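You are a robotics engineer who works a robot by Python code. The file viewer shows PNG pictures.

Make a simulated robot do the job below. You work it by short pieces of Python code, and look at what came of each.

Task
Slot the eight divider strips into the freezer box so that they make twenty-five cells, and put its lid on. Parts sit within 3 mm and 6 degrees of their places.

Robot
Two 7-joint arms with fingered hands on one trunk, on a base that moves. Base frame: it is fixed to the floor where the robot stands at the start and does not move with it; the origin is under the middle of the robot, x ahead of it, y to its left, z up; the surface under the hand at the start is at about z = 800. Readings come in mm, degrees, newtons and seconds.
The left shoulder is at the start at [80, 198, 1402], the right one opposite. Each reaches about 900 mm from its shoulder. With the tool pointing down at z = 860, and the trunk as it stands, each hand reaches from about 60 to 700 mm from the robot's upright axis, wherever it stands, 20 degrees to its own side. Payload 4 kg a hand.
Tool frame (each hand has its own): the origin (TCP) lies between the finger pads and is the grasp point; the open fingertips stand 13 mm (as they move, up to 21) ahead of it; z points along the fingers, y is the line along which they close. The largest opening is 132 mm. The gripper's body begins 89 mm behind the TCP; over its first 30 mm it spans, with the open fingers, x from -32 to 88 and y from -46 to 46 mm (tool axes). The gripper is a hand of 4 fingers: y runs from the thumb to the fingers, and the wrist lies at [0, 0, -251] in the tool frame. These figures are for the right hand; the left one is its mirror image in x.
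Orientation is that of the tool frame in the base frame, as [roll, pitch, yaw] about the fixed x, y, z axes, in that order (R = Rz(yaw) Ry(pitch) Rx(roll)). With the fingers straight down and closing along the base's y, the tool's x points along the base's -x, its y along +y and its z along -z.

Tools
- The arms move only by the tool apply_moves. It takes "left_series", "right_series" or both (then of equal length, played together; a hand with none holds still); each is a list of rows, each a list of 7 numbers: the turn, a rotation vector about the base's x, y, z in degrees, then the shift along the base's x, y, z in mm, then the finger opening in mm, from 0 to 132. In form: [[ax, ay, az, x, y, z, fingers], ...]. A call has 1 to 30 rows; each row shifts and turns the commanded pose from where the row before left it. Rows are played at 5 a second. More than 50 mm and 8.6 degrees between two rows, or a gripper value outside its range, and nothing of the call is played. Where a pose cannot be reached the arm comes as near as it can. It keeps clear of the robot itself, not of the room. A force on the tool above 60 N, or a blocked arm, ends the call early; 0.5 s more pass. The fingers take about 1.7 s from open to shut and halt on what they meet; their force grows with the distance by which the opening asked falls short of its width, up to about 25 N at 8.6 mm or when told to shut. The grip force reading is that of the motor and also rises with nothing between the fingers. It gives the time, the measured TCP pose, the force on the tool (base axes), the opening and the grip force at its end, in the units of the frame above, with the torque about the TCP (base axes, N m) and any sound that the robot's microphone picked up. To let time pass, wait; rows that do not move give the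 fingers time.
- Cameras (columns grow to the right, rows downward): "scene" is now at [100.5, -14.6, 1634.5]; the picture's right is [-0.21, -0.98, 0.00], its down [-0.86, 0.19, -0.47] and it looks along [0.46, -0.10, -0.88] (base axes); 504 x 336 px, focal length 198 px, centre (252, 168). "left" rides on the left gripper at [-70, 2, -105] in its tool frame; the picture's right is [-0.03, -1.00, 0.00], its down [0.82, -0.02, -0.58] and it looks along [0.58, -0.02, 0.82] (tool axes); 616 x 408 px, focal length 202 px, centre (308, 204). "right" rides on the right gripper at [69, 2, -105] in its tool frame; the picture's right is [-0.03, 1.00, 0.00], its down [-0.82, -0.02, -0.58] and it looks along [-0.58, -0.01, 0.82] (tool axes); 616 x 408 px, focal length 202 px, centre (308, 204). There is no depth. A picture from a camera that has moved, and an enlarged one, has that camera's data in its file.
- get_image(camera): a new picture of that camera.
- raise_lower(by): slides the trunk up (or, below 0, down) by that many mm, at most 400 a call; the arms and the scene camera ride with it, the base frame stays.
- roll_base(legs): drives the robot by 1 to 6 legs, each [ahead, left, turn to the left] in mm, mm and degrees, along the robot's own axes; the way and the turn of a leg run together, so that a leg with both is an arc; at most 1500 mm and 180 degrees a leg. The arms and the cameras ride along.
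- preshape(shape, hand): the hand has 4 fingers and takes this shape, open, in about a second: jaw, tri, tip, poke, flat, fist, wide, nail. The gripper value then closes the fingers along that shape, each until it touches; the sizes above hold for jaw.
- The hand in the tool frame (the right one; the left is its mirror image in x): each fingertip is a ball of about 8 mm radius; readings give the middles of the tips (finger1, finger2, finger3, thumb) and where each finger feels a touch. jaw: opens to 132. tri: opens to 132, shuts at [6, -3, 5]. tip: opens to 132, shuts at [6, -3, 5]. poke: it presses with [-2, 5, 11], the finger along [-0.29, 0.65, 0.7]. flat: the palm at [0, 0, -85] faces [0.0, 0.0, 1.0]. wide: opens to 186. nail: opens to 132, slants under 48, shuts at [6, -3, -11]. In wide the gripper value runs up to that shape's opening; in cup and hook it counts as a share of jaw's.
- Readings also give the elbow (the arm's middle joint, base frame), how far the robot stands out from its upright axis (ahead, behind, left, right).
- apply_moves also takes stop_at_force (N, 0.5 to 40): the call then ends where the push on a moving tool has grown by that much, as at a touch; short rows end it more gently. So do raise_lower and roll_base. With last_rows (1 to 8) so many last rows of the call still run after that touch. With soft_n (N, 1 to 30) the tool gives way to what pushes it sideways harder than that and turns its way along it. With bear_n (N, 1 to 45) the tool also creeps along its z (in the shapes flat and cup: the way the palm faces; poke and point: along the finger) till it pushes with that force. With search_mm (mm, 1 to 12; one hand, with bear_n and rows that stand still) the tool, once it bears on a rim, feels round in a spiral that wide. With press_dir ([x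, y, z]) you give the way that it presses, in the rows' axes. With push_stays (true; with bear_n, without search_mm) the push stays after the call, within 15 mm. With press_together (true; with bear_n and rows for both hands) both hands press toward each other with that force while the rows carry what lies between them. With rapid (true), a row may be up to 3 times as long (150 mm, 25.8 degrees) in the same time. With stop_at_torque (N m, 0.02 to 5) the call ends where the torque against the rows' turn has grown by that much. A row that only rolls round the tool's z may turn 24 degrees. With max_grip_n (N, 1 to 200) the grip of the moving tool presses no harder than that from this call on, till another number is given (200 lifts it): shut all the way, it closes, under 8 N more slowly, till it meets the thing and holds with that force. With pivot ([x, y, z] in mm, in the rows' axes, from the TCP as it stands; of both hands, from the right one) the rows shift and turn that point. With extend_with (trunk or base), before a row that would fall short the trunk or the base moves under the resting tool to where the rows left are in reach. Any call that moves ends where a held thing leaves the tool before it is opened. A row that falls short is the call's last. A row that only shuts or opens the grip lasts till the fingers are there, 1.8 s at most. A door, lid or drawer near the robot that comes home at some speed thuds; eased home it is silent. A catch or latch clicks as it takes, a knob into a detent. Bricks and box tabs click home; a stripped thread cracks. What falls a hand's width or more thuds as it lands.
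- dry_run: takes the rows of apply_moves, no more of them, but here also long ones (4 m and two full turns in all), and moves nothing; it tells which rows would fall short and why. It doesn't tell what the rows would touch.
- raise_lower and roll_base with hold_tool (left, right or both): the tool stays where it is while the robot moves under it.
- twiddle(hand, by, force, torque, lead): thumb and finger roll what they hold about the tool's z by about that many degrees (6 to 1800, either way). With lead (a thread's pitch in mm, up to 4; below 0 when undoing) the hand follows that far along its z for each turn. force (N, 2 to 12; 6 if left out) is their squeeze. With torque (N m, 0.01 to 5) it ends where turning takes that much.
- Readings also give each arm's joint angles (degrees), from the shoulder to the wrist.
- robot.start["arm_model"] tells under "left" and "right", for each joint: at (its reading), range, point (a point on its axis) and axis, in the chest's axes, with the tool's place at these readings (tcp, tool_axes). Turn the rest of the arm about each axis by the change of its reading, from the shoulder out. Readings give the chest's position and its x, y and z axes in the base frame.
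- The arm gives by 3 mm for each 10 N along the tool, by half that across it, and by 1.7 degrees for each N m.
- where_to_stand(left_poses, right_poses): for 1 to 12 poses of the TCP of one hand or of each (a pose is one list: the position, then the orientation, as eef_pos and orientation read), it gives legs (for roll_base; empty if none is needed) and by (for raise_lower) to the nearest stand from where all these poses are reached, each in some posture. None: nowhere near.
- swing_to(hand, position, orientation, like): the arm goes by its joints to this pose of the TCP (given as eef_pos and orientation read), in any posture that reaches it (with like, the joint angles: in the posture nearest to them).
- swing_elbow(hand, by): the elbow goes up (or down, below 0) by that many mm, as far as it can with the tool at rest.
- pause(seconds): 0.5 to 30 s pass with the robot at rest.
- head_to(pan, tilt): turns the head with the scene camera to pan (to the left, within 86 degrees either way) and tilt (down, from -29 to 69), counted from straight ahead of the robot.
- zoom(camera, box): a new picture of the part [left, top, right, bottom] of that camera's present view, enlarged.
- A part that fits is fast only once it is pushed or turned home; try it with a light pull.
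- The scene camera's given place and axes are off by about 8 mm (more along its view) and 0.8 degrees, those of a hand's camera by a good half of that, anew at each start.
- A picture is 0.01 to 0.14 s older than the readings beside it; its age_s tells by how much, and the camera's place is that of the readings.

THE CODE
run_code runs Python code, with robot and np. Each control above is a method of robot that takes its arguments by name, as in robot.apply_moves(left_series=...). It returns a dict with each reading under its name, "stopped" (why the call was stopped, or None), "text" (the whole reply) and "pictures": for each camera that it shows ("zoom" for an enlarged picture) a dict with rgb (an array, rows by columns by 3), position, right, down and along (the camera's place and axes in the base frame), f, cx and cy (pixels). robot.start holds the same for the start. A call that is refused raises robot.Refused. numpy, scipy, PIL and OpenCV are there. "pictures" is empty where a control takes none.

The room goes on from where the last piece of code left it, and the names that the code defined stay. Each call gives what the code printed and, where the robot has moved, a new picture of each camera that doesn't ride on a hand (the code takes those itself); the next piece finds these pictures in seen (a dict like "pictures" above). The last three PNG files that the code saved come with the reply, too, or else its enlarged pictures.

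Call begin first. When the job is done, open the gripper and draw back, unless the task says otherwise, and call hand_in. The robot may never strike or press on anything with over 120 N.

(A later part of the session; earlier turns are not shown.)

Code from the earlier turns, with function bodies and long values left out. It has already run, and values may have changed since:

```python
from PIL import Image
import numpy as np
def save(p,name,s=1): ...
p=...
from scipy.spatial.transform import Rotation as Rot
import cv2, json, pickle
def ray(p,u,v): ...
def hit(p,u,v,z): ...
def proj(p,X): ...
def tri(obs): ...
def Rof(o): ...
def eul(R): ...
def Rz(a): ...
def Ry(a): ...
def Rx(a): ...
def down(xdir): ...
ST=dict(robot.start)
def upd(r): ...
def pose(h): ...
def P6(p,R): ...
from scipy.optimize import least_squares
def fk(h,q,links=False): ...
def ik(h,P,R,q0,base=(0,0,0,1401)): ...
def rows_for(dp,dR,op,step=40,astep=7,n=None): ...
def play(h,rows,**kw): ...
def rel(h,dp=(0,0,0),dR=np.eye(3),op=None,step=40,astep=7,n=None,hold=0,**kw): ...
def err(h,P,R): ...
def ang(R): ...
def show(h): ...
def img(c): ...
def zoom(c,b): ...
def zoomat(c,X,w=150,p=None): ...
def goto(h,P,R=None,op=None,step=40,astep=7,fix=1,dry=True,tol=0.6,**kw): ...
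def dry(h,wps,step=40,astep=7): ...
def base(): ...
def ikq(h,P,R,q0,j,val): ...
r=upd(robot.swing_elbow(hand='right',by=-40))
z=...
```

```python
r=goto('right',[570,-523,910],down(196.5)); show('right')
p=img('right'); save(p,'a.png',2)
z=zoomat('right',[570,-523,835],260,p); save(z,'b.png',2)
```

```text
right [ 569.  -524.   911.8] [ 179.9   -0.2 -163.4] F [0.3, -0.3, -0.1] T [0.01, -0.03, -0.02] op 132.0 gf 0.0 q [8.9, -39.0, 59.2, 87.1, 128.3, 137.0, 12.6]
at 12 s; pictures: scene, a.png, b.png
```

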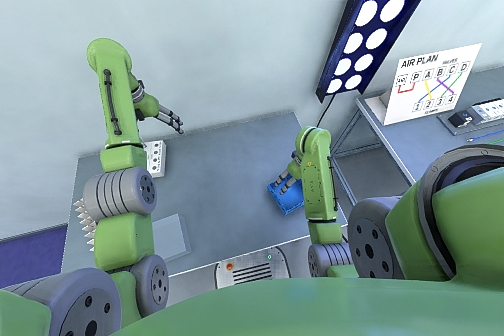

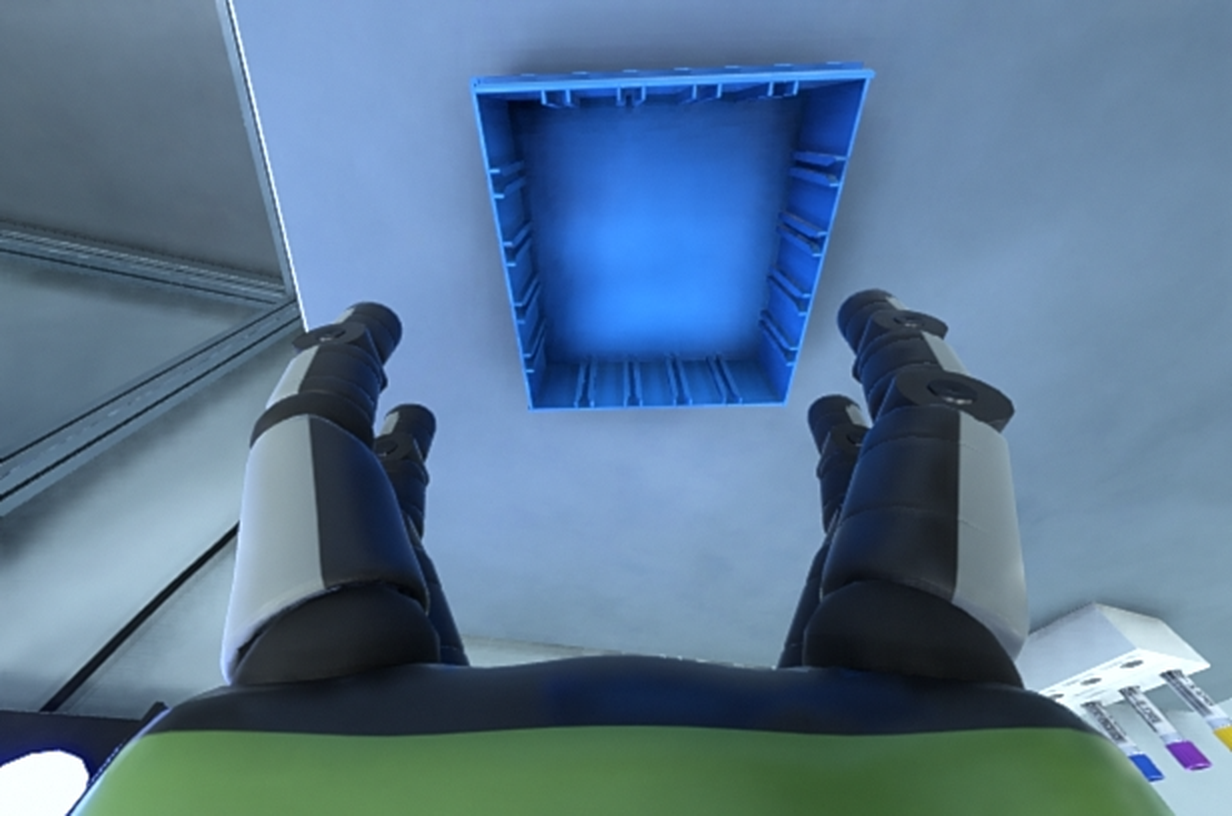

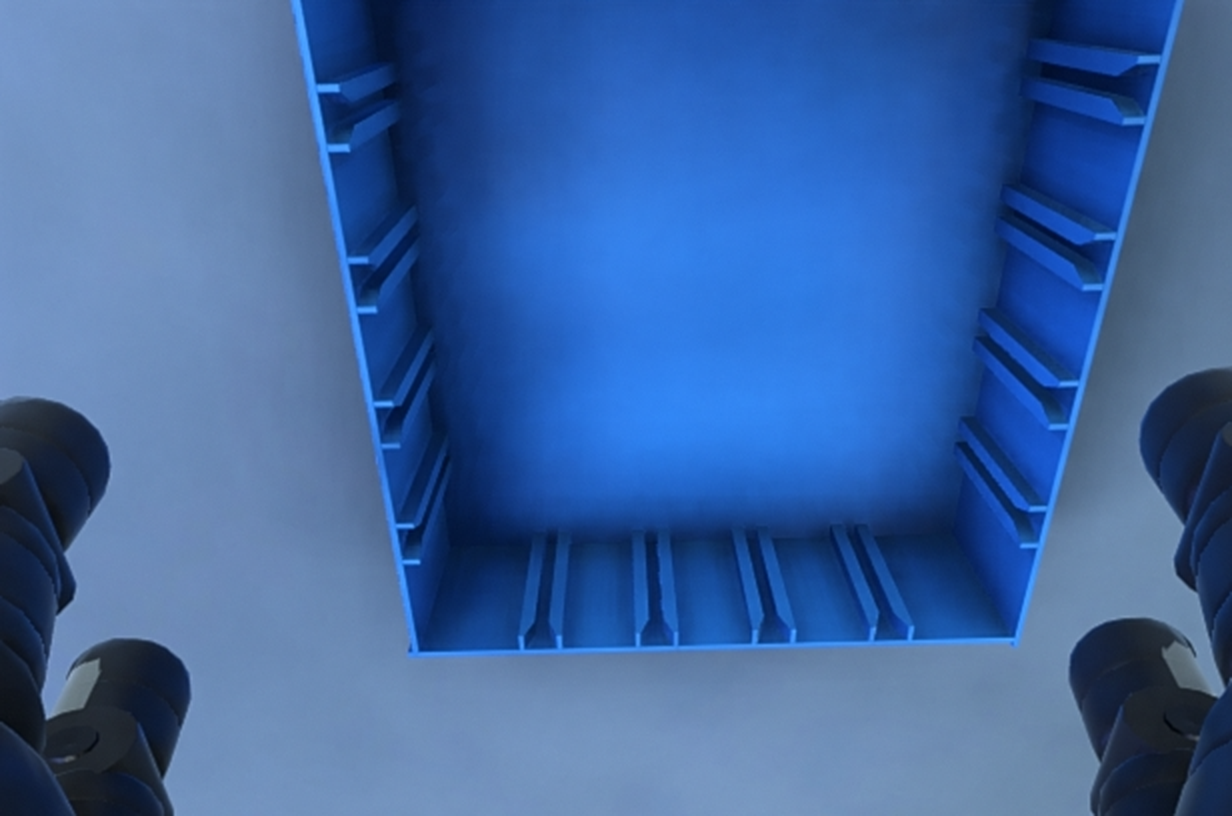

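```python
def zoomon(c,Xs,margin=12,p=None):
    if p is None: p=img(c)
    uv=proj(p,Xs); H,W=p['rgb'].shape[:2]
    lo=uv.min(0)-margin; hi=uv.max(0)+margin; ctr=(lo+hi)/2
    w=min(W,max(hi[0]-lo[0],(hi[1]-lo[1])*W/H,W/6)); h=w*H/W
    u=np.clip(ctr[0],w/2,W-w/2); v=np.clip(ctr[1],h/2,H-h/2)
    return zoom(c,[u-w/2,v-h/2,u+w/2,v+h/2])
def sq(c,yaw,a,z): return np.array([np.r_[c[:2],0]+Rz(yaw)@np.array([sx*a,sy*a,z]) for sx,sy in[(1,1),(-1,1),(-1,-1),(1,-1)]])
def view(h,Xs,margin=14):
    z=zoomon(h,Xs,margin); z=dict(z); z['tool']=pose(h); z['hand']=h; return z
VR=[]
BC=np.array([570,-523.])
def boxview(h): return view(h,sq(BC,16.5,68,850))
VR.append(boxview('right'))
for P,xd in [([545,-530,890],196.5),([530,-500,905],170),([555,-480,900],135),([575,-545,915],106.5),([585,-550,885],106.5),([600,-530,900],70),([540,-560,900],230),([590,-560,895],265)]:
    try:
        goto('right',P,down(xd),fix=0); upd(robot.pause(seconds=0.5)); VR.append(boxview('right')); show('right')
    except RuntimeError as e: print(P,xd,str(e)[:200])
def montage(ims,name,cols=3):
    H,W=ims[0].shape[:2]; rows=(len(ims)+cols-1)//cols
    M=np.zeros((rows*H,cols*W,3),'uint8')
    for i,a in enumerate(ims): M[i//cols*H:(i//cols+1)*H,i%cols*W:(i%cols+1)*W]=a
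    Image.fromarray(M).save(name)
montage([v['rgb'] for v in VR],'a.png')
```

```text
STOPPED: stopped in row 2 (right hand): the arm was blocked (arm near the robot's body); the commanded pose is now the measured one
right [ 568.  -523.   910.8] [ 179.9   -0.3 -163.4] F [0.3, 0.6, 0.1] T [0.0, -0.01, 0.01] op 132.0 gf 0.1 q [8.8, -38.8, 58.9, 87.2, 128.2, 137.1, 12.6]
right [ 531.7 -500.3  905.3] [179.9   0.3 170.1] F [0.5, 0.3, 0.2] T [0.03, -0.04, 0.03] op 132.0 gf 0.1 q [5.3, -43.6, 51.8, 98.4, 129.8, 135.0, 44.1]
right [ 553.7 -480.5  900.5] [-179.5   -0.2  134.8] F [0.2, -0.2, -0.1] T [0.02, 0.0, 0.03] op 132.0 gf 0.1 q [0.2, -35.4, 45.9, 97.0, 127.5, 137.8, 82.5]
right [ 575.3 -544.5  915.3] [179.8   0.1 106.7] F [-0.2, -0.5, -0.1] T [0.03, -0.01, 0.01] op 132.0 gf 0.0 q [12.7, -29.9, 45.9, 93.8, 125.2, 141.1, 95.9]
right [ 586.2 -551.7  883.3] [179.8   0.1 106.7] F [0.8, -0.6, -0.6] T [0.02, 0.01, -0.01] op 132.0 gf 0.0 q [13.3, -26.6, 41.8, 89.4, 132.0, 131.5, 102.0]
right [ 598.7 -528.3  901.6] [-179.9    0.1   69.9] F [-0.9, 0.6, -0.8] T [0.01, -0.01, 0.02] op 132.0 gf 0.0 q [8.9, -22.6, 38.7, 92.5, 126.6, 139.3, 137.7]
STOPPED: stopped in row 23 (right hand): the arm was blocked (arm near the robot's body); the commanded pose is now the measured one
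right [ 547.  -557.5  899.4] [ 179.7   -0.1 -145.1] F [-0.3, -0.1, 0.9] T [0.01, 0.02, 0.0] op 132.0 gf 0.1 q [16.7, -41.6, 57.2, 87.9, 132.7, 130.6, -9.1]
right [ 587.  -559.1  894.2] [-179.8   -0.2  -95. ] F [-0.1, -0.5, 0.3] T [0.02, -0.01, 0.02] op 132.0 gf 0.0 q [14.7, -36.1, 61.7, 74.9, 136.2, 124.8, -53.5]
at 30 s; pictures: scene, a.png
```

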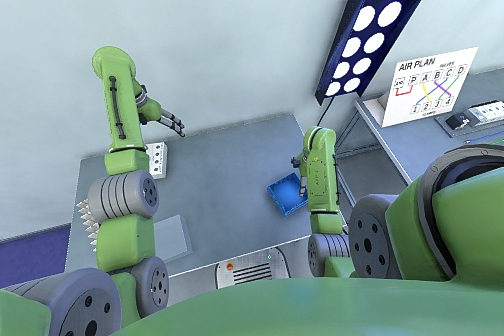

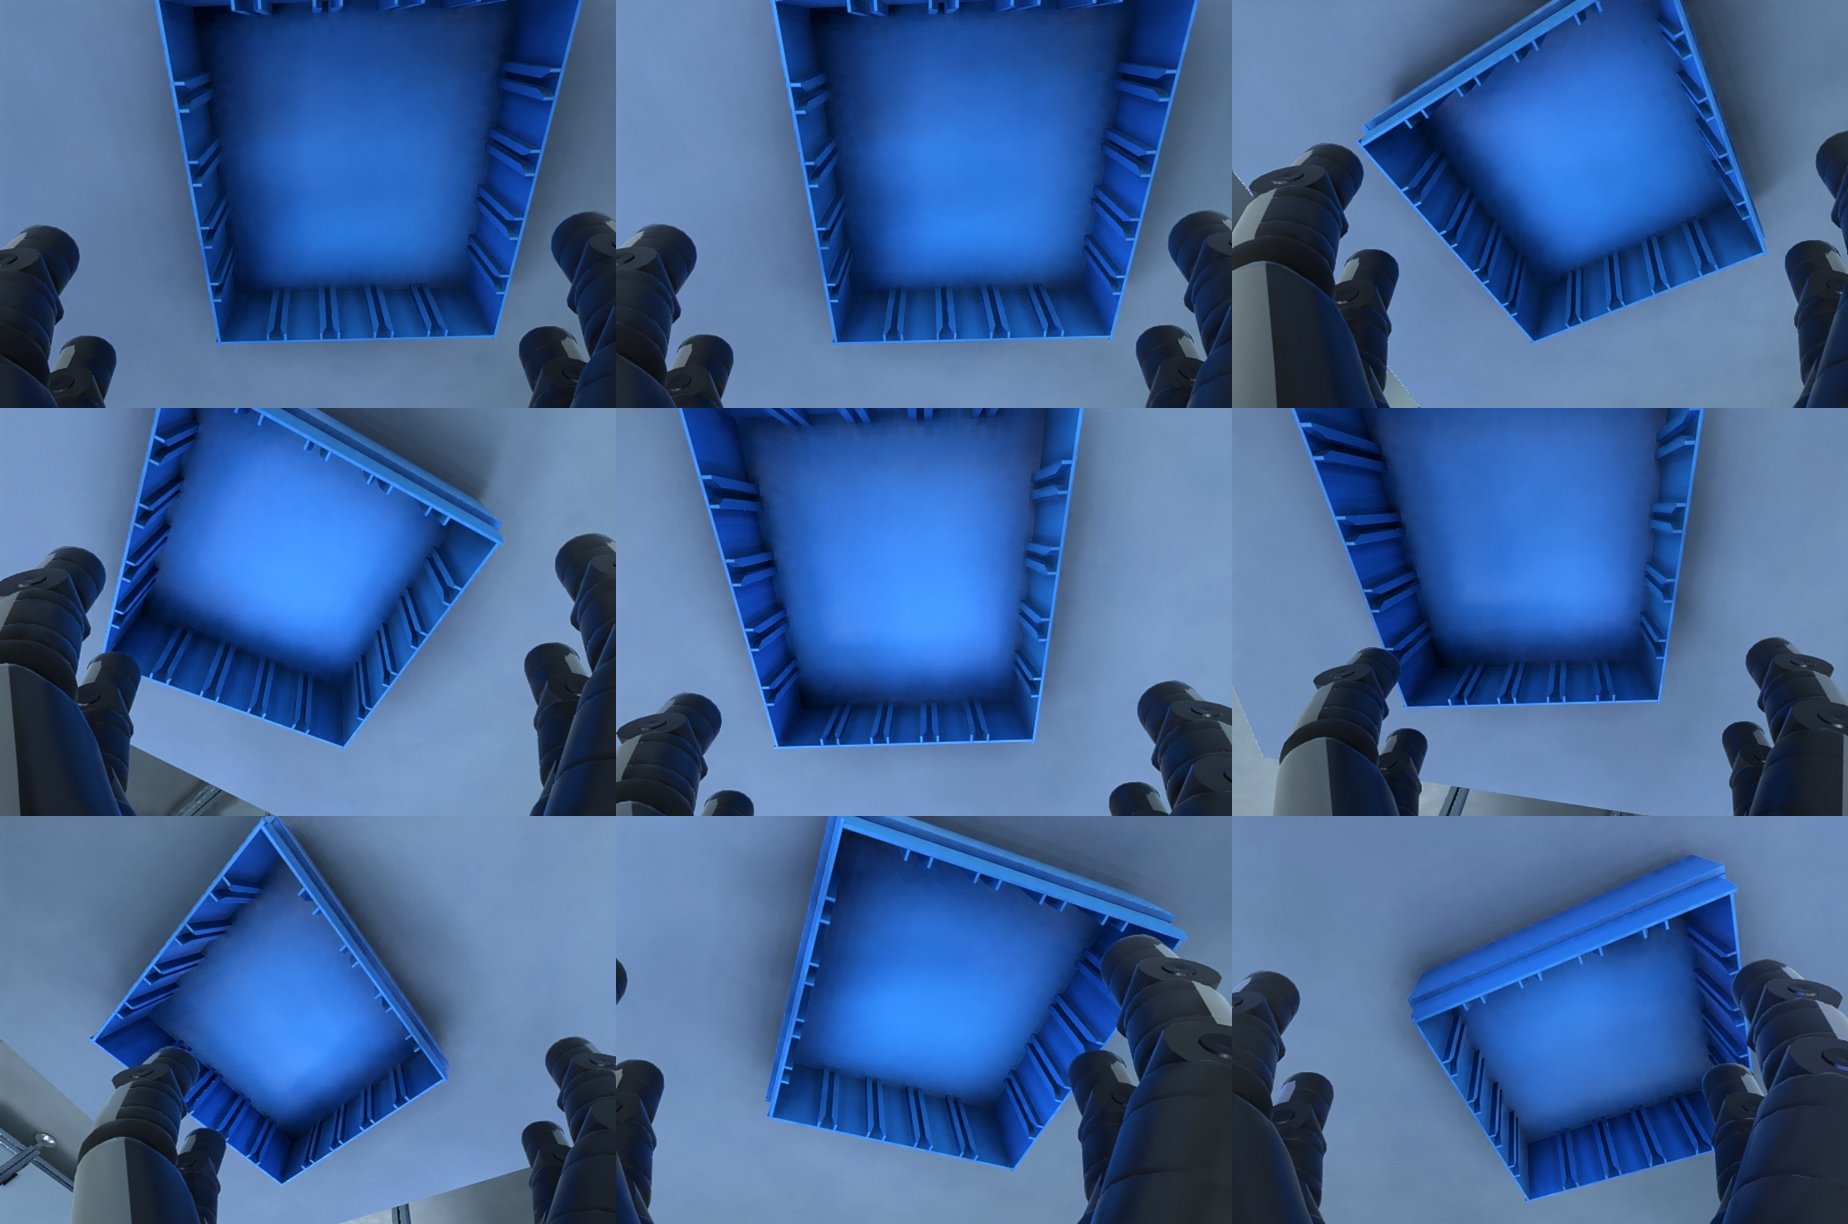

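```python
from scipy.ndimage import map_coordinates, gaussian_filter
def camfix(v,c):
    # c: 3 translation (tool axes) + 3 rotation (deg, tool axes)
    P,R=v['tool']; q=dict(v); dR=R@Rot.from_rotvec(np.radians(c[3:6])).as_matrix()@R.T
    q['position']=np.array(v['position'])+R@c[:3]
    for k in('right','down','along'): q[k]=dR@np.array(v[k])
    if len(c)>6: q['f']=v['f']*(1+c[6]/100)
    return q
obs=[(0,217,341),(0,494,337),(2,129,142),(2,302,342),(2,533,252),(3,501,133),(3,343,338),(4,160,338),(4,417,333),(6,93,223),(6,283,367),(6,447,262),(7,154,299),(7,397,352),(7,570,121),(8,183,199),(8,297,383),(8,502,72)]
C0=sq(np.array([562,-520]),16.5,66,850)
ids=[int(np.argmin(np.linalg.norm(C0-hit(VR[i],u,v,850),axis=1))) for i,u,v in obs]
def f(x):
    C=sq(x[:2],x[2],x[3],x[4]); out=[]
    for (i,u,v),k in zip(obs,ids): out+=list(proj(camfix(VR[i],x[5:]),C[k])[0]-[u,v])
    return np.r_[out,x[5:8]/4,x[8:11]/.4]
s=least_squares(f,np.r_[562,-520,16.5,66,850,np.zeros(6)]); print(s.x,np.std(s.fun)); print(s.fun.round(1))
X0=s.x
print(VR[0]['position'],VR[0]['right'],VR[0]['tool'])
```

```text
[ 551.   -508.95   16.85   66.21  841.07   -0.81   -2.56    1.98   -0.12    0.01   -0.48] 1.2053624807165197
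[ 1.9 -0.4  0.6 -1.9  1.3 -0.3  0.2 -1.1  1.8  0.1 -1.   0.5 -0.   0.3 -0.1  1.2  1.1  0.7 -0.9  0.1 -1.7  1.5 -1.9  1.3  0.6  1.4  0.7  1.4 -0.3  1.9 -0.4
 -0.6 -2.2 -3.  -0.6 -2.5 -0.2 -0.6  0.5 -0.3  0.  -1.2]
[ 503.4 -541.9 1016. ] [-0.26  0.96  0.  ] (array([ 569. , -524. ,  911.8]), array([[-0.96, -0.29, -0.  ],
       [-0.29,  0.96,  0.  ],
       [ 0.  ,  0.  , -1.  ]]))
at 30 s; pictures: none, as the robot has not moved
```

```python
def ridge_pts(v,q,A,B,n=40,w=6,chan=None,minc=18):
    im=v['rgb'].astype(float); g=(im[...,1]+im[...,2]-im[...,0]) if chan is None else chan(im)
    H,W=g.shape; out=[]
    ts=np.linspace(0.04,0.96,n); X=A+np.outer(ts,B-A); uv=proj(q,X)
    d=uv[-1]-uv[0]; d/=np.linalg.norm(d); nr=np.array([-d[1],d[0]]); s=np.arange(-w-4,w+4.01,.25)
    for p_ in uv:
        if not(12<p_[0]<W-12 and 12<p_[1]<H-12): continue
        pr=np.mean([map_coordinates(g,[p_[1]+s*nr[1]+k*d[1]-.5,p_[0]+s*nr[0]+k*d[0]-.5],order=1) for k in(-2,-1,0,1,2)],0)
        sc=pr[16:-16]-np.maximum(pr[:-32],pr[32:]); j=np.argmax(sc)
        if sc[j]<minc: continue
        j+=16; j=j-6+np.argmax(pr[j-6:j+7]); top=pr[j]
        l=pr[max(0,j-18):j].min(); r_=pr[j:j+19].min()
        a=j
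        while a>0 and pr[a]>(top+l)/2: a-=1
        b=j
        while b<len(s)-1 and pr[b]>(top+r_)/2: b+=1
        out.append((p_+nr*(s[a]+s[b])/2,(s[b]-s[a])))
    return out
def linedist(q,A,B,pts):
    a,b=proj(q,[A,B]); d=(b-a)/np.linalg.norm(b-a); return (pts-a)@np.array([-d[1],d[0]])
def boxmeas(V,x,c,w=6):
    C=sq(x[:2],x[2],x[3],x[4]); M=[]
    for i,v in enumerate(V):
        q=camfix(v,c)
        for k in range(4):
            o=ridge_pts(v,q,C[k],C[(k+1)%4],w=w)
            o=[a for a in o if a[1]<6]
            if len(o)>=8: M.append((i,k,np.array([a[0] for a in o])))
    return M
x=X0.copy(); x[3]-=.6
for it in range(3):
    M=boxmeas(VR,x[:5],x[5:],w=6 if it==0 else 4)
    def f(x):
        C=sq(x[:2],x[2],x[3],x[4]); out=[]
        for i,k,pts in M: out+=list(linedist(camfix(VR[i],x[5:]),C[k],C[(k+1)%4],pts))
        return np.r_[out,x[5:8]/4,x[8:11]/.4]
    s=least_squares(f,x,loss='soft_l1',f_scale=.7); x=s.x; print(x,np.median(abs(s.fun)))
XR=x.copy(); C=sq(x[:2],x[2],x[3],x[4])
for i,k,pts in M:
    d=linedist(camfix(VR[i],x[5:]),C[k],C[(k+1)%4],pts); print(i,k,len(pts),round(np.median(d),2),round(np.std(d),2),end=' | ')
```

```text
[ 551.04 -509.27   17.92   65.15  746.14   -2.5    -1.59   98.93    0.22    0.42   -0.96] 0.46684136309704394
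[ 551.04 -509.23   17.96   65.14  743.81   -2.2    -1.65  101.35    0.2     0.34   -0.99] 0.4491806535751333
[ 551.05 -509.23   17.97   65.15  744.06   -2.23   -1.61  101.07    0.21    0.35   -0.99] 0.48001760189453824
0 0 39 0.14 0.28 | 0 2 40 -0.01 0.12 | 0 3 40 0.01 0.08 | 1 0 39 -0.11 0.22 | 1 2 40 -0.02 0.13 | 1 3 40 0.26 0.07 | 2 0 35 -0.27 0.19 | 2 1 29 -1.05 0.14 | 2 2 40 0.51 0.24 | 2 3 40 0.24 0.09 | 3 0 30 0.95 0.11 | 3 1 34 0.49 0.14 | 3 2 35 -0.48 0.07 | 3 3 40 -0.0 0.2 | 4 1 38 -0.92 0.1 | 4 2 40 -0.11 0.12 | 4 3 37 -0.49 0.1 | 5 1 30 2.65 0.51 | 5 2 40 -1.36 0.11 | 5 3 33 -0.24 0.17 | 6 0 40 -0.39 0.14 | 6 1 24 -0.1 0.75 | 6 2 40 0.76 0.16 | 6 3 40 0.72 0.09 | 7 0 24 -1.38 0.94 | 7 2 30 0.6 0.26 | 7 3 40 -2.75 0.13 | 8 0 34 1.63 0.2 | 8 1 23 1.49 1.3 | 8 2 25 -1.83 0.13 | 8 3 40 0.43 0.22 |
at 30 s; pictures: none, as the robot has not moved
```

```python
BC=XR[:2].copy()
def boxview(h): return view(h,sq(BC,17.5,68,841))
def aimpose(h,target,R,dist):
    cp=np.array([69,2,-105.]) if h=='right' else np.array([-70,2,-105.])
    al=np.array([-.45,0,.89]) if h=='right' else np.array([.45,0,.89])
    return np.array(target)-R@(cp+al*dist)
goto('right',[590,-540,915],down(200),fix=0)
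for xd,tx,ty,d in [(106.5,0,0,200),(106.5,25,0,215),(106.5,-25,0,215),(106.5,0,25,210),(106.5,0,-20,230),(140,15,15,215),(80,-15,20,215)]:
    R=down(xd)@Rx(tx)@Ry(ty); P=aimpose('right',np.r_[BC,841],R,d)
    try:
        goto('right',P,R,fix=0); upd(robot.pause(seconds=0.5)); VR.append(boxview('right')); show('right')
    except RuntimeError as e: print(P,xd,str(e)[:200])
montage([v['rgb'] for v in VR[9:]],'a.png')
```

```text
right [ 544.1 -490.5  913.5] [-179.8    0.   106.9] F [0.3, -0.1, -0.4] T [0.0, 0.02, 0.04] op 132.0 gf 0.0 q [2.6, -32.5, 37.5, 105.0, 124.4, 142.1, 104.9]
right [ 576.3 -472.8  921.1] [-155.3   -0.2  106.4] F [-0.3, 0.2, -0.4] T [0.01, 0.0, -0.02] op 132.0 gf 0.0 q [-5.2, -19.8, 63.8, 50.3, 99.5, 165.1, 91.8]
[ 506.44 -493.5   918.41] 106.5 dry run: right hand would fall short: row 7, 8 (row 7: the arm would meet the robot's body; short by 9.0 mm and 6.0 degrees; no clear posture reaches the last pose from here; it does with the base 71.
right [ 552.3 -521.8  926.8] [-179.9  -24.7  106.1] F [0.2, 0.3, -0.3] T [-0.03, 0.0, -0.06] op 132.0 gf 0.0 q [25.8, -32.0, 60.0, 70.0, 137.4, 150.7, 81.0]
right [ 529.9 -444.4  922.7] [-180.    19.9  106.3] F [0.3, 0.3, -0.4] T [-0.01, -0.01, -0.01] op 132.0 gf 0.1 q [-27.8, -40.7, 46.6, 96.8, 110.0, 134.0, 136.7]
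right [ 560.8 -489.1  929.5] [-164.7  -14.5  136.4] F [-0.3, 0.0, -0.2] T [0.02, 0.0, 0.0] op 132.0 gf 0.0 q [0.7, -29.1, 71.2, 52.7, 111.8, 155.2, 64.0]
STOPPED: stopped in row 11 (right hand): the arm was blocked (arm near the robot's body); the commanded pose is now the measured one
right [ 531.4 -505.3  929.3] [167.6 -17.6  90.9] F [-0.1, 0.9, -0.8] T [-0.02, 0.01, -0.03] op 132.0 gf 0.0 q [28.2, -41.1, 37.1, 107.7, 158.0, 124.8, 113.5]
at 48 s; pictures: scene, a.png
```

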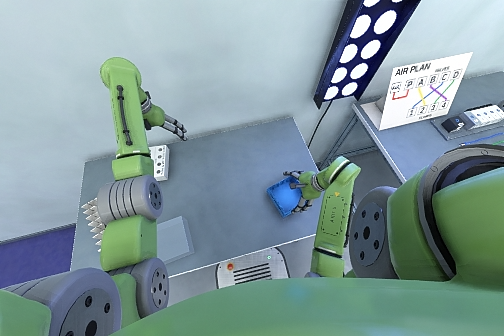

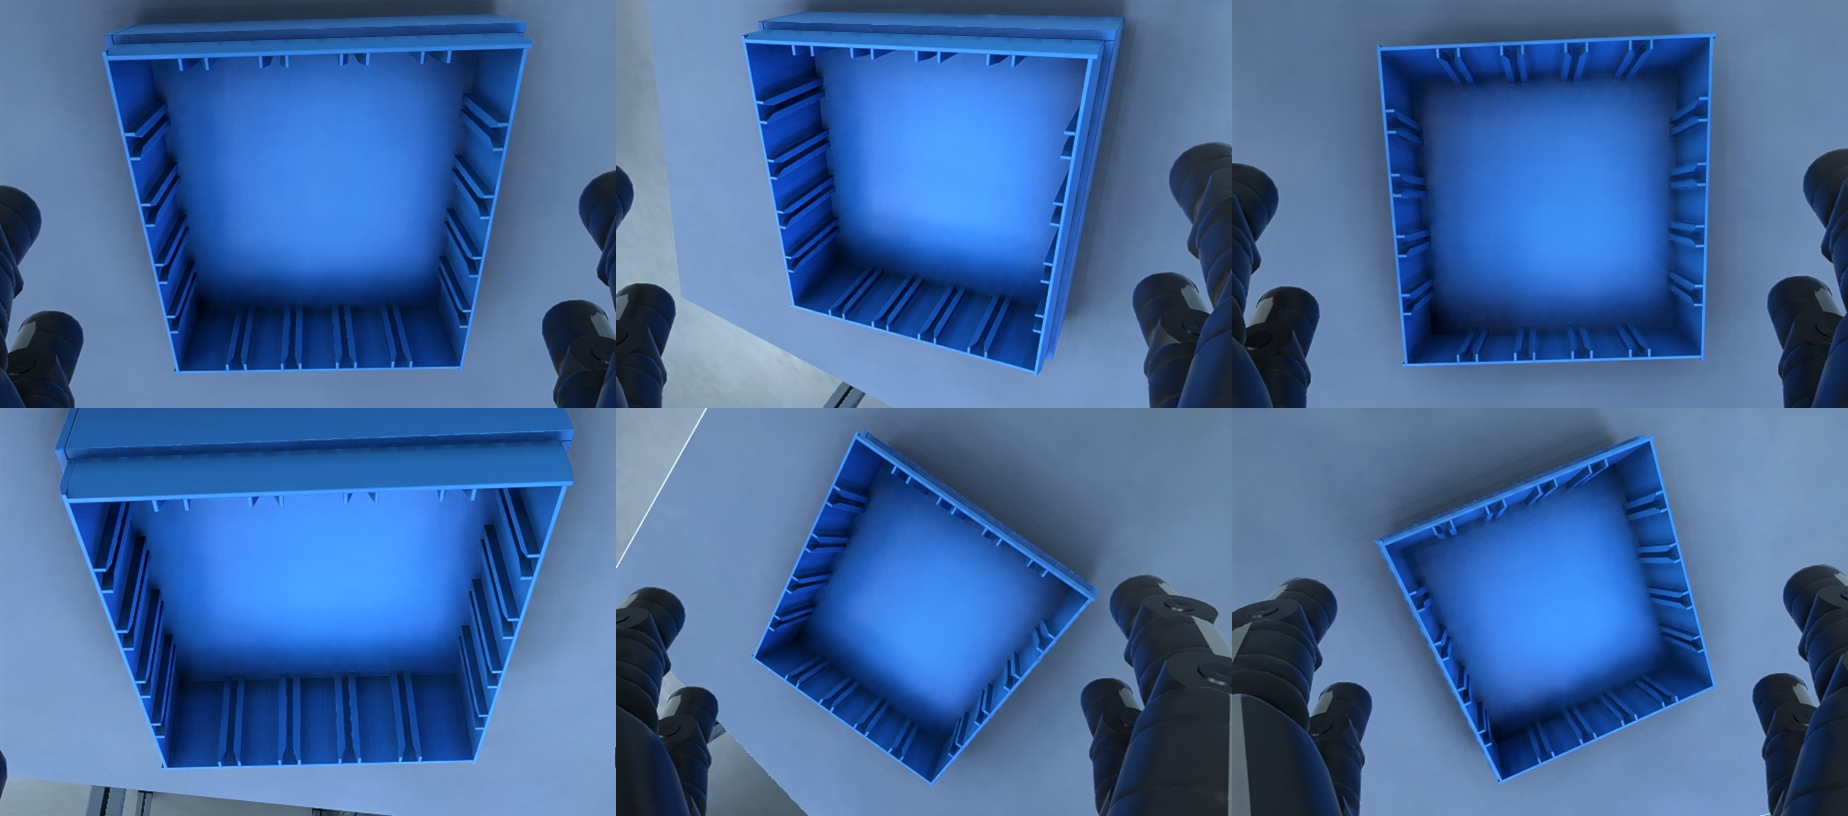

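```python
goto('right',[570,-510,930],down(107),fix=0); show('right')
def bundle(V,x,its=(8,5,4),fixbox=None,verbose=True):
    n=len(V); y=np.r_[x[:11],np.zeros(6*n)]
    def cam(y,i): return camfix(V[i],y[5:11]+y[11+6*i:17+6*i])
    for w in its:
        C=sq(y[:2],y[2],y[3],y[4]); M=[]
        for i,v in enumerate(V):
            q=cam(y,i)
            for k in range(4):
                o=[a for a in ridge_pts(v,q,C[k],C[(k+1)%4],w=w) if a[1]<5.5]
                if len(o)>=15:
                    pts=np.array([a[0] for a in o]); d=linedist(q,C[k],C[(k+1)%4],pts); t=np.arange(len(d))
                    e=d-np.polyval(np.polyfit(t,d,1),t); keep=abs(e-np.median(e))<.5
                    if keep.sum()>=15: M.append((i,k,pts[keep]))
        def f(y):
            C=sq(y[:2],y[2],y[3],y[4]); out=[]; Q=[cam(y,i) for i in range(n)]
            for i,k,pts in M:
                d=linedist(Q[i],C[k],C[(k+1)%4],pts); m=len(d)//2
                out+=[d[:m].mean()/.3,d[m:].mean()/.3]
            pv=y[11:].reshape(n,6)/np.array([.4,.4,.4,.12,.12,.12])
            pb=[] if fixbox is None else (y[:5]-fixbox)/np.array([.7,.7,.3,.1,.7])
            return np.r_[out,y[5:8]/3,y[8:11]/.4,pv.ravel(),pb]
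        s=least_squares(f,y); y=s.x
        if verbose: print(y[:11],'rms',np.sqrt(np.mean(s.fun[:2*len(M)]**2)).round(2),'pv',y[11:].reshape(n,6).std(0))
    cov=np.linalg.inv(s.jac.T@s.jac); 
    if verbose: print('sd',np.sqrt(np.diag(cov))[:11])
    return y
x=XR.copy(); x[4]=843; x[7]=2; x[5]=-1.5; x[6]=-2
YR=bundle(VR,x); print(YR[11:].reshape(-1,6))
```

```text
right [ 569.9 -512.5  928.8] [179.7   0.  107.1] F [0.4, 0.4, -0.8] T [-0.02, -0.02, 0.02] op 132.0 gf 0.1 q [6.9, -32.5, 46.2, 94.3, 127.8, 137.7, 103.7]
[ 551.58 -509.11   17.16   64.51  849.13   -2.46   -0.99   -1.95    0.09    0.12   -0.2 ] rms 0.29 pv [0.34 0.21 0.41 0.06 0.09 0.03]
[ 551.51 -509.1    17.14   64.46  849.16   -2.5    -1.04   -1.8     0.09    0.12   -0.18] rms 0.29 pv [0.33 0.21 0.4  0.05 0.09 0.03]
[ 551.59 -509.21   17.16   64.52  849.1    -2.51   -1.     -1.9     0.1     0.12   -0.21] rms 0.3 pv [0.37 0.23 0.4  0.05 0.09 0.03]
sd [0.2  0.19 0.17 0.25 0.63 0.45 0.39 0.93 0.07 0.06 0.17]
[[ 0.3  -0.01 -0.07  0.01  0.08 -0.02]
 [ 0.51 -0.03 -0.26 -0.    0.12 -0.03]
 [-0.47  0.27  0.1  -0.07 -0.08  0.  ]
 [-0.43 -0.36  0.13  0.07 -0.04  0.01]
 [ 0.36  0.08 -0.92  0.01  0.07  0.01]
 [-0.6   0.16  0.37 -0.08 -0.15 -0.02]
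 [-0.26 -0.47  0.26  0.07 -0.02  0.03]
 [-0.54  0.45 -0.12 -0.09 -0.15 -0.06]
 [ 0.49 -0.07  0.47  0.02  0.18  0.03]
 [ 0.16 -0.14  0.18  0.05  0.03 -0.  ]
 [ 0.24  0.26 -0.36 -0.05 -0.05 -0.  ]
 [ 0.38  0.09 -0.32 -0.01  0.06 -0.07]
 [ 0.09 -0.07 -0.17 -0.01 -0.06  0.01]
 [-0.11 -0.16 -0.14  0.05 -0.06  0.04]
 [-0.16 -0.03  0.83  0.04  0.06  0.04]]
at 49 s; pictures: scene
```

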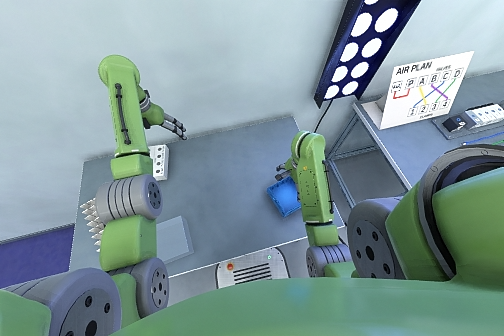

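```python
CAL={'right':YR[5:11].copy(),'left':np.zeros(6)}
BOX=YR[:5].copy()
def warp(q,O,ex,ey,xr,yr,s=8):
    xs=np.arange(xr[0],xr[1],1/s)+.5/s; ys=np.arange(yr[1],yr[0],-1/s)-.5/s
    Xg,Yg=np.meshgrid(xs,ys); P=np.array(O)+Xg[...,None]*np.array(ex)+Yg[...,None]*np.array(ey)
    uv=proj(q,P.reshape(-1,3)).reshape(*Xg.shape,2).astype('float32')-.5
    return cv2.remap(q['rgb'].astype('uint8'),uv[...,0],uv[...,1],cv2.INTER_CUBIC)
q=camfix(VR[11],YR[5:11]+YR[11+66:17+66]); Rb=Rz(BOX[2])
W=warp(q,[BOX[0],BOX[1],BOX[4]],Rb[:,0],Rb[:,1],(-70,70),(-70,70),8); Image.fromarray(W).save('a.png')
goto('right',[520,-780,1000],down(107),fix=0); show('right')
r=upd(robot.raise_lower(by=-80)); print(ST['chest position']); show('left')
for xd in (107,17):
    print('L',xd,dry('left',[([600,-200,1000],down(107)),([551,-509,930],down(xd)),([551,-509,840],down(xd))]))
```

```text
right [ 519.5 -778.3 1003.7] [-179.8   -0.3  107.1] F [1.0, 1.1, -0.2] T [-0.04, 0.0, 0.03] op 132.0 gf 0.2 q [51.8, -20.1, 65.8, 67.3, 118.8, 149.2, 49.8]
[207.5, -281.0, 1339.3]
left [781.5 -72.7 998.1] [179.9   0.  179.7] F [0.1, 0.1, 0.2] T [-0.02, 0.01, -0.03] op 131.9 gf 0.1 q [1.3, 8.7, 69.0, 33.3, 57.0, -144.1, 145.7]
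L 107 every row is in reach (of 12)
L 17 every row is in reach (of 13)
at 53 s; pictures: scene, a.png
```

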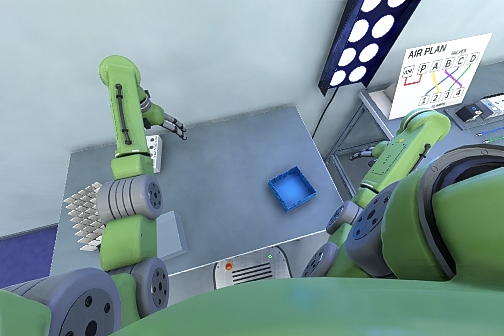

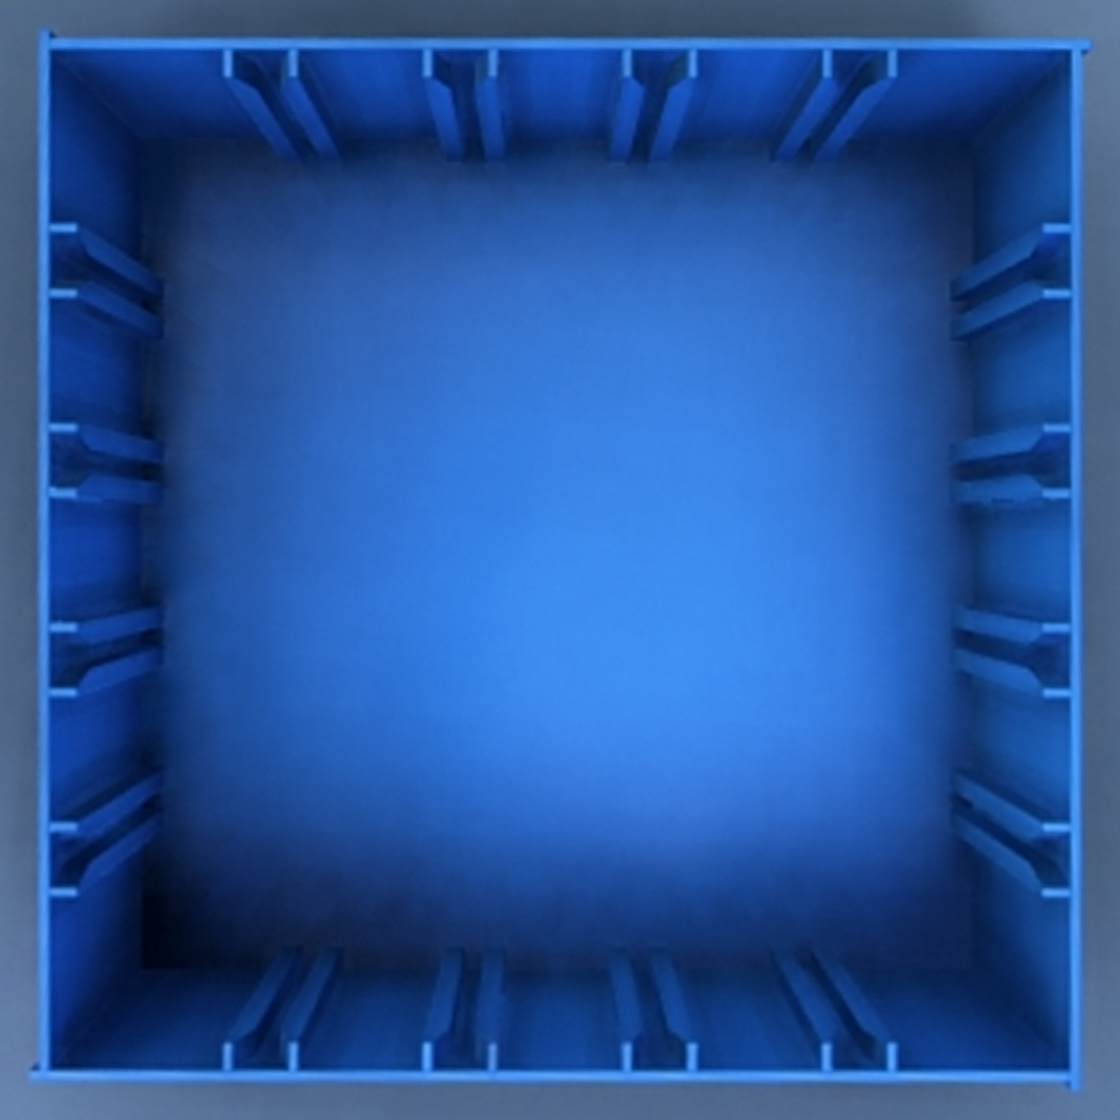

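```python
BC=BOX[:2].copy()
def boxview(h): return view(h,sq(BC,17.2,68,849))
goto('left',[620,-250,1000],down(107),fix=0)
VL=[]
for xd,tx,ty,d in [(107,0,0,200),(107,-20,15,215),(107,15,-20,215),(60,0,0,200),(17,0,0,200),(17,0,20,220),(17,20,0,215),(17,-15,-15,215),(-20,0,0,200),(17,0,0,180)]:
    R=down(xd)@Rx(tx)@Ry(ty); P=aimpose('left',np.r_[BC,849],R,d)
    try:
        goto('left',P,R,fix=0); upd(robot.pause(seconds=0.5)); VL.append(boxview('left')); show('left')
    except RuntimeError as e: print(P,xd,str(e)[:200])
montage([v['rgb'] for v in VL],'a.png')
```

```text
left [ 553.4 -528.5  924.1] [180.   -0.4 107. ] F [0.1, -0.5, 1.2] T [0.0, 0.0, 0.02] op 131.9 gf 0.0 q [-58.7, 14.7, 55.9, 31.2, 45.4, -127.7, 121.3]
[ 538.86 -563.49  920.19] 107 dry run: left hand would fall short: row 4 (row 4: the arm would meet the other arm; short by 8.0 mm and 5.0 degrees; the last pose is in reach with the trunk moved by -150.0 mm; with extend_with the 
left [ 572.4 -499.2  935.2] [-164.    19.1  112.4] F [0.0, -0.9, 0.5] T [-0.02, 0.0, 0.03] op 131.9 gf 0.1 q [-44.2, -5.6, 64.8, 47.5, 61.4, -116.6, 107.3]
left [ 540.7 -526.   921.8] [-179.8    0.3   60.3] F [0.3, -0.1, 1.3] T [-0.02, 0.01, -0.04] op 131.9 gf 0.1 q [-59.7, 12.5, 53.7, 38.7, 48.7, -132.1, 78.5]
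left [ 532.6 -513.3  921.7] [179.9   0.2  16.9] F [-0.3, -0.1, -0.2] T [0.03, -0.01, 0.02] op 131.9 gf 0.1 q [-59.9, 9.2, 52.4, 46.1, 52.2, -137.4, 38.9]
[ 495.24 -524.34  924.41] 17 dry run: left hand would fall short: row 3 (row 3: the arm would meet the other arm; short by 4.0 mm and 2.0 degrees; the last pose is in reach with the trunk moved by -150.0 mm; with extend_with the 
left [ 532.  -544.2  929.9] [-160.3    0.2   16.9] F [0.0, -0.1, -0.1] T [0.02, 0.0, -0.01] op 131.9 gf 0.1 q [-63.1, 49.9, 23.6, 15.0, 49.1, -137.8, 42.0]
left [ 541.6 -486.   936.4] [164.9  14.1  13.3] F [0.4, 0.7, -0.7] T [0.02, 0.02, -0.03] op 131.9 gf 0.0 q [-47.1, -6.3, 62.9, 53.5, 66.0, -128.4, 24.0]
left [ 534.  -500.3  922. ] [179.8   0.2 -19.9] F [-0.4, -0.5, -0.1] T [-0.02, 0.02, -0.02] op 131.9 gf 0.1 q [-58.8, 6.2, 54.3, 47.9, 53.3, -138.8, 2.1]
left [ 540.4 -509.8  904. ] [179.9   0.1  16.8] F [0.3, -1.3, -0.7] T [-0.02, -0.01, -0.03] op 131.9 gf 0.1 q [-58.8, 8.2, 55.0, 40.3, 47.0, -129.8, 32.5]
at 74 s; pictures: scene, a.png
```

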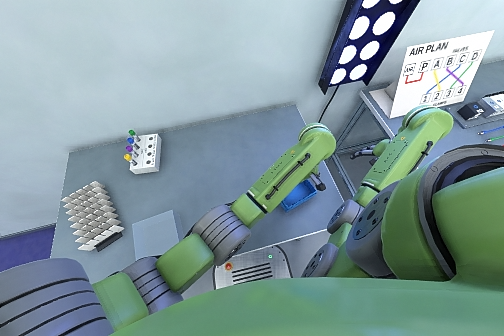

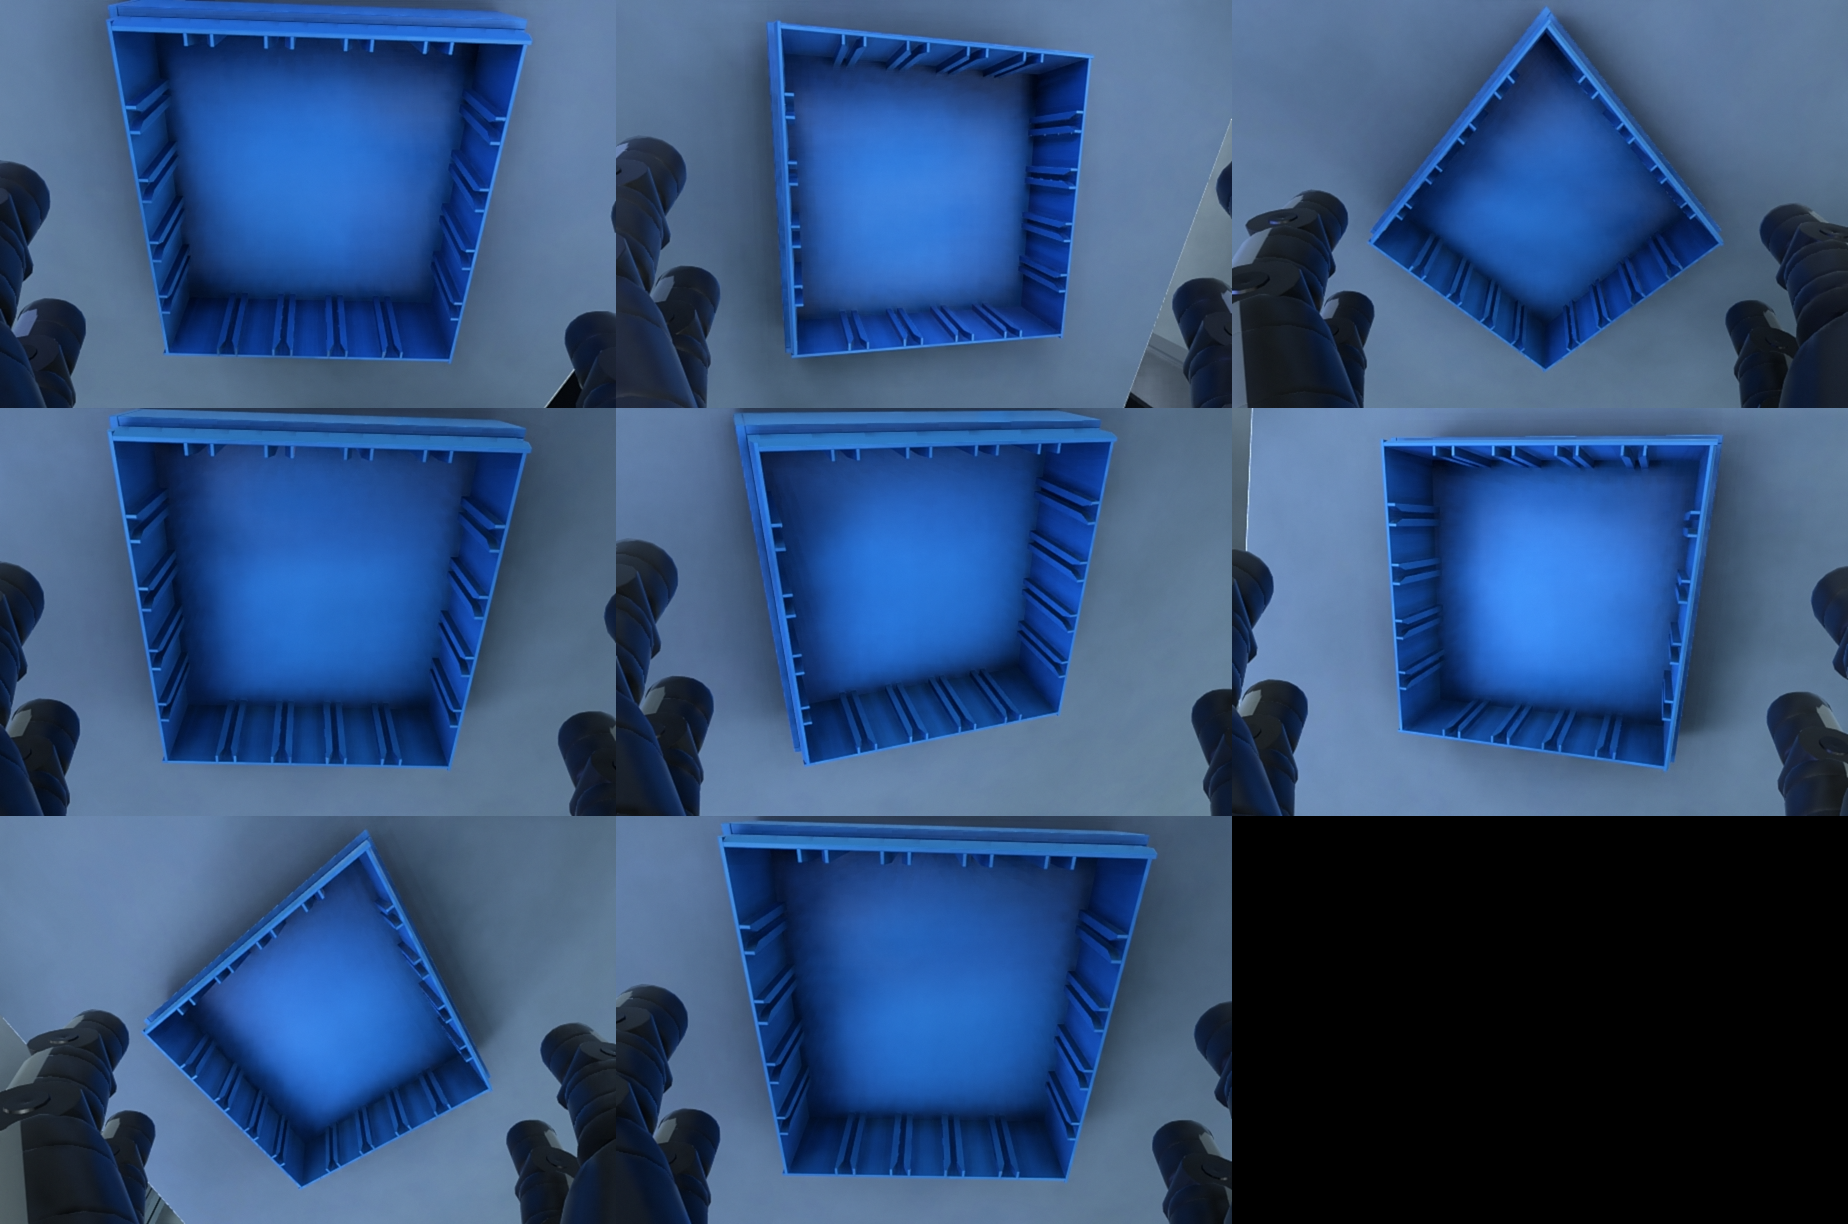

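```python
obs=[(0,110,33),(0,528,43),(0,167,353),(0,451,360),(1,475,57),(1,445,336),(1,178,355),(2,140,242),(2,487,242),(2,314,368),(3,112,33),(3,527,44),(3,166,352),(3,448,359),(5,153,34),(5,170,322),(5,434,360),(6,148,216),(6,302,370),(6,487,273)]
C=sq(BOX[:2],BOX[2],BOX[3],BOX[4])
ids=[int(np.argmin(np.linalg.norm(C-hit(VL[i],u,v,849),axis=1))) for i,u,v in obs]
def f(c):
    out=[]
    for (i,u,v),k in zip(obs,ids): out+=list(proj(camfix(VL[i],c),C[k])[0]-[u,v])
    return np.r_[out,c[:3]/3,c[3:]/.4]
s=least_squares(f,np.zeros(6)); print(s.x,np.std(s.fun))
YL=bundle(VL,np.r_[BOX,s.x],fixbox=BOX)
CAL['left']=YL[5:11].copy()
goto('left',[560,-480,980],down(17),fix=0)
goto('left',[620,-200,980],down(70),fix=0)
goto('left',[560,170,950],down(115),fix=0); show('left')
p=img('left'); save(p,'a.png',2)
```

```text
[ 3.66  0.88 -1.03 -0.73  0.2  -0.23] 1.7805988422345647
[ 552.32 -509.78   17.01   64.53  849.      5.86    4.36   -0.92    0.09   -0.31   -0.23] rms 0.37 pv [0.26 0.29 0.25 0.07 0.08 0.06]
[ 552.31 -509.78   17.01   64.53  849.      5.86    4.29   -0.91    0.07   -0.31   -0.22] rms 0.37 pv [0.27 0.29 0.25 0.07 0.08 0.06]
[ 552.32 -509.78   17.01   64.53  848.99    5.83    4.31   -0.9     0.08   -0.3    -0.22] rms 0.38 pv [0.26 0.29 0.25 0.07 0.08 0.06]
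sd [0.26 0.26 0.22 0.1  0.56 0.38 0.48 0.64 0.1  0.09 0.22]
Traceback (most recent call last):
  File "code24", line 14, in <module>
    goto('left',[560,170,950],down(115),fix=0); show('left')
    ~~~~^^^^^^^^^^^^^^^^^^^^^^^^^^^^^^^^^^^^^^
  File "code10", line 9, in goto
    raise RuntimeError('dry run: '+t['text'])
RuntimeError: dry run: left hand would fall short: row 5, 6, 7, 8, 9, 10 (row 5: the arm would meet the robot's body; short by 34.0 mm and 4.0 degrees; another posture of the arm reaches the last pose; with extend_with the robot looks for a place from which the rows are in reach)
left fingertips at the last pose, as now bent (base frame): [[636.0, 185.0, 943.0], [620.0, 217.0, 943.0], [486.0, 155.0, 943.0], [501.0, 122.0, 943.0]]
at 77 s; pictures: scene
```

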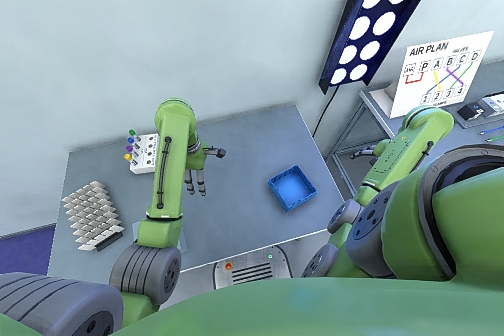

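```python
goto('left',[670,-20,990],down(100),fix=0); show('left')
goto('left',[590,190,950],down(115),fix=0); show('left')
p=img('left'); save(p,'a.png',2)
```

```text
left [672.5 -19.3 989.8] [-179.8   -0.2   99.9] F [0.0, -0.6, -0.5] T [0.0, 0.01, 0.04] op 131.9 gf 0.0 q [9.7, -23.7, 91.8, 47.2, 65.7, -154.7, 66.1]
left [587.7 191.1 949.2] [179.7   0.2 114.9] F [-0.1, 0.1, 0.1] T [0.0, 0.01, 0.03] op 131.9 gf 0.2 q [42.6, -18.4, 79.2, 51.8, 59.8, -147.2, 42.0]
at 80 s; pictures: scene, a.png
```

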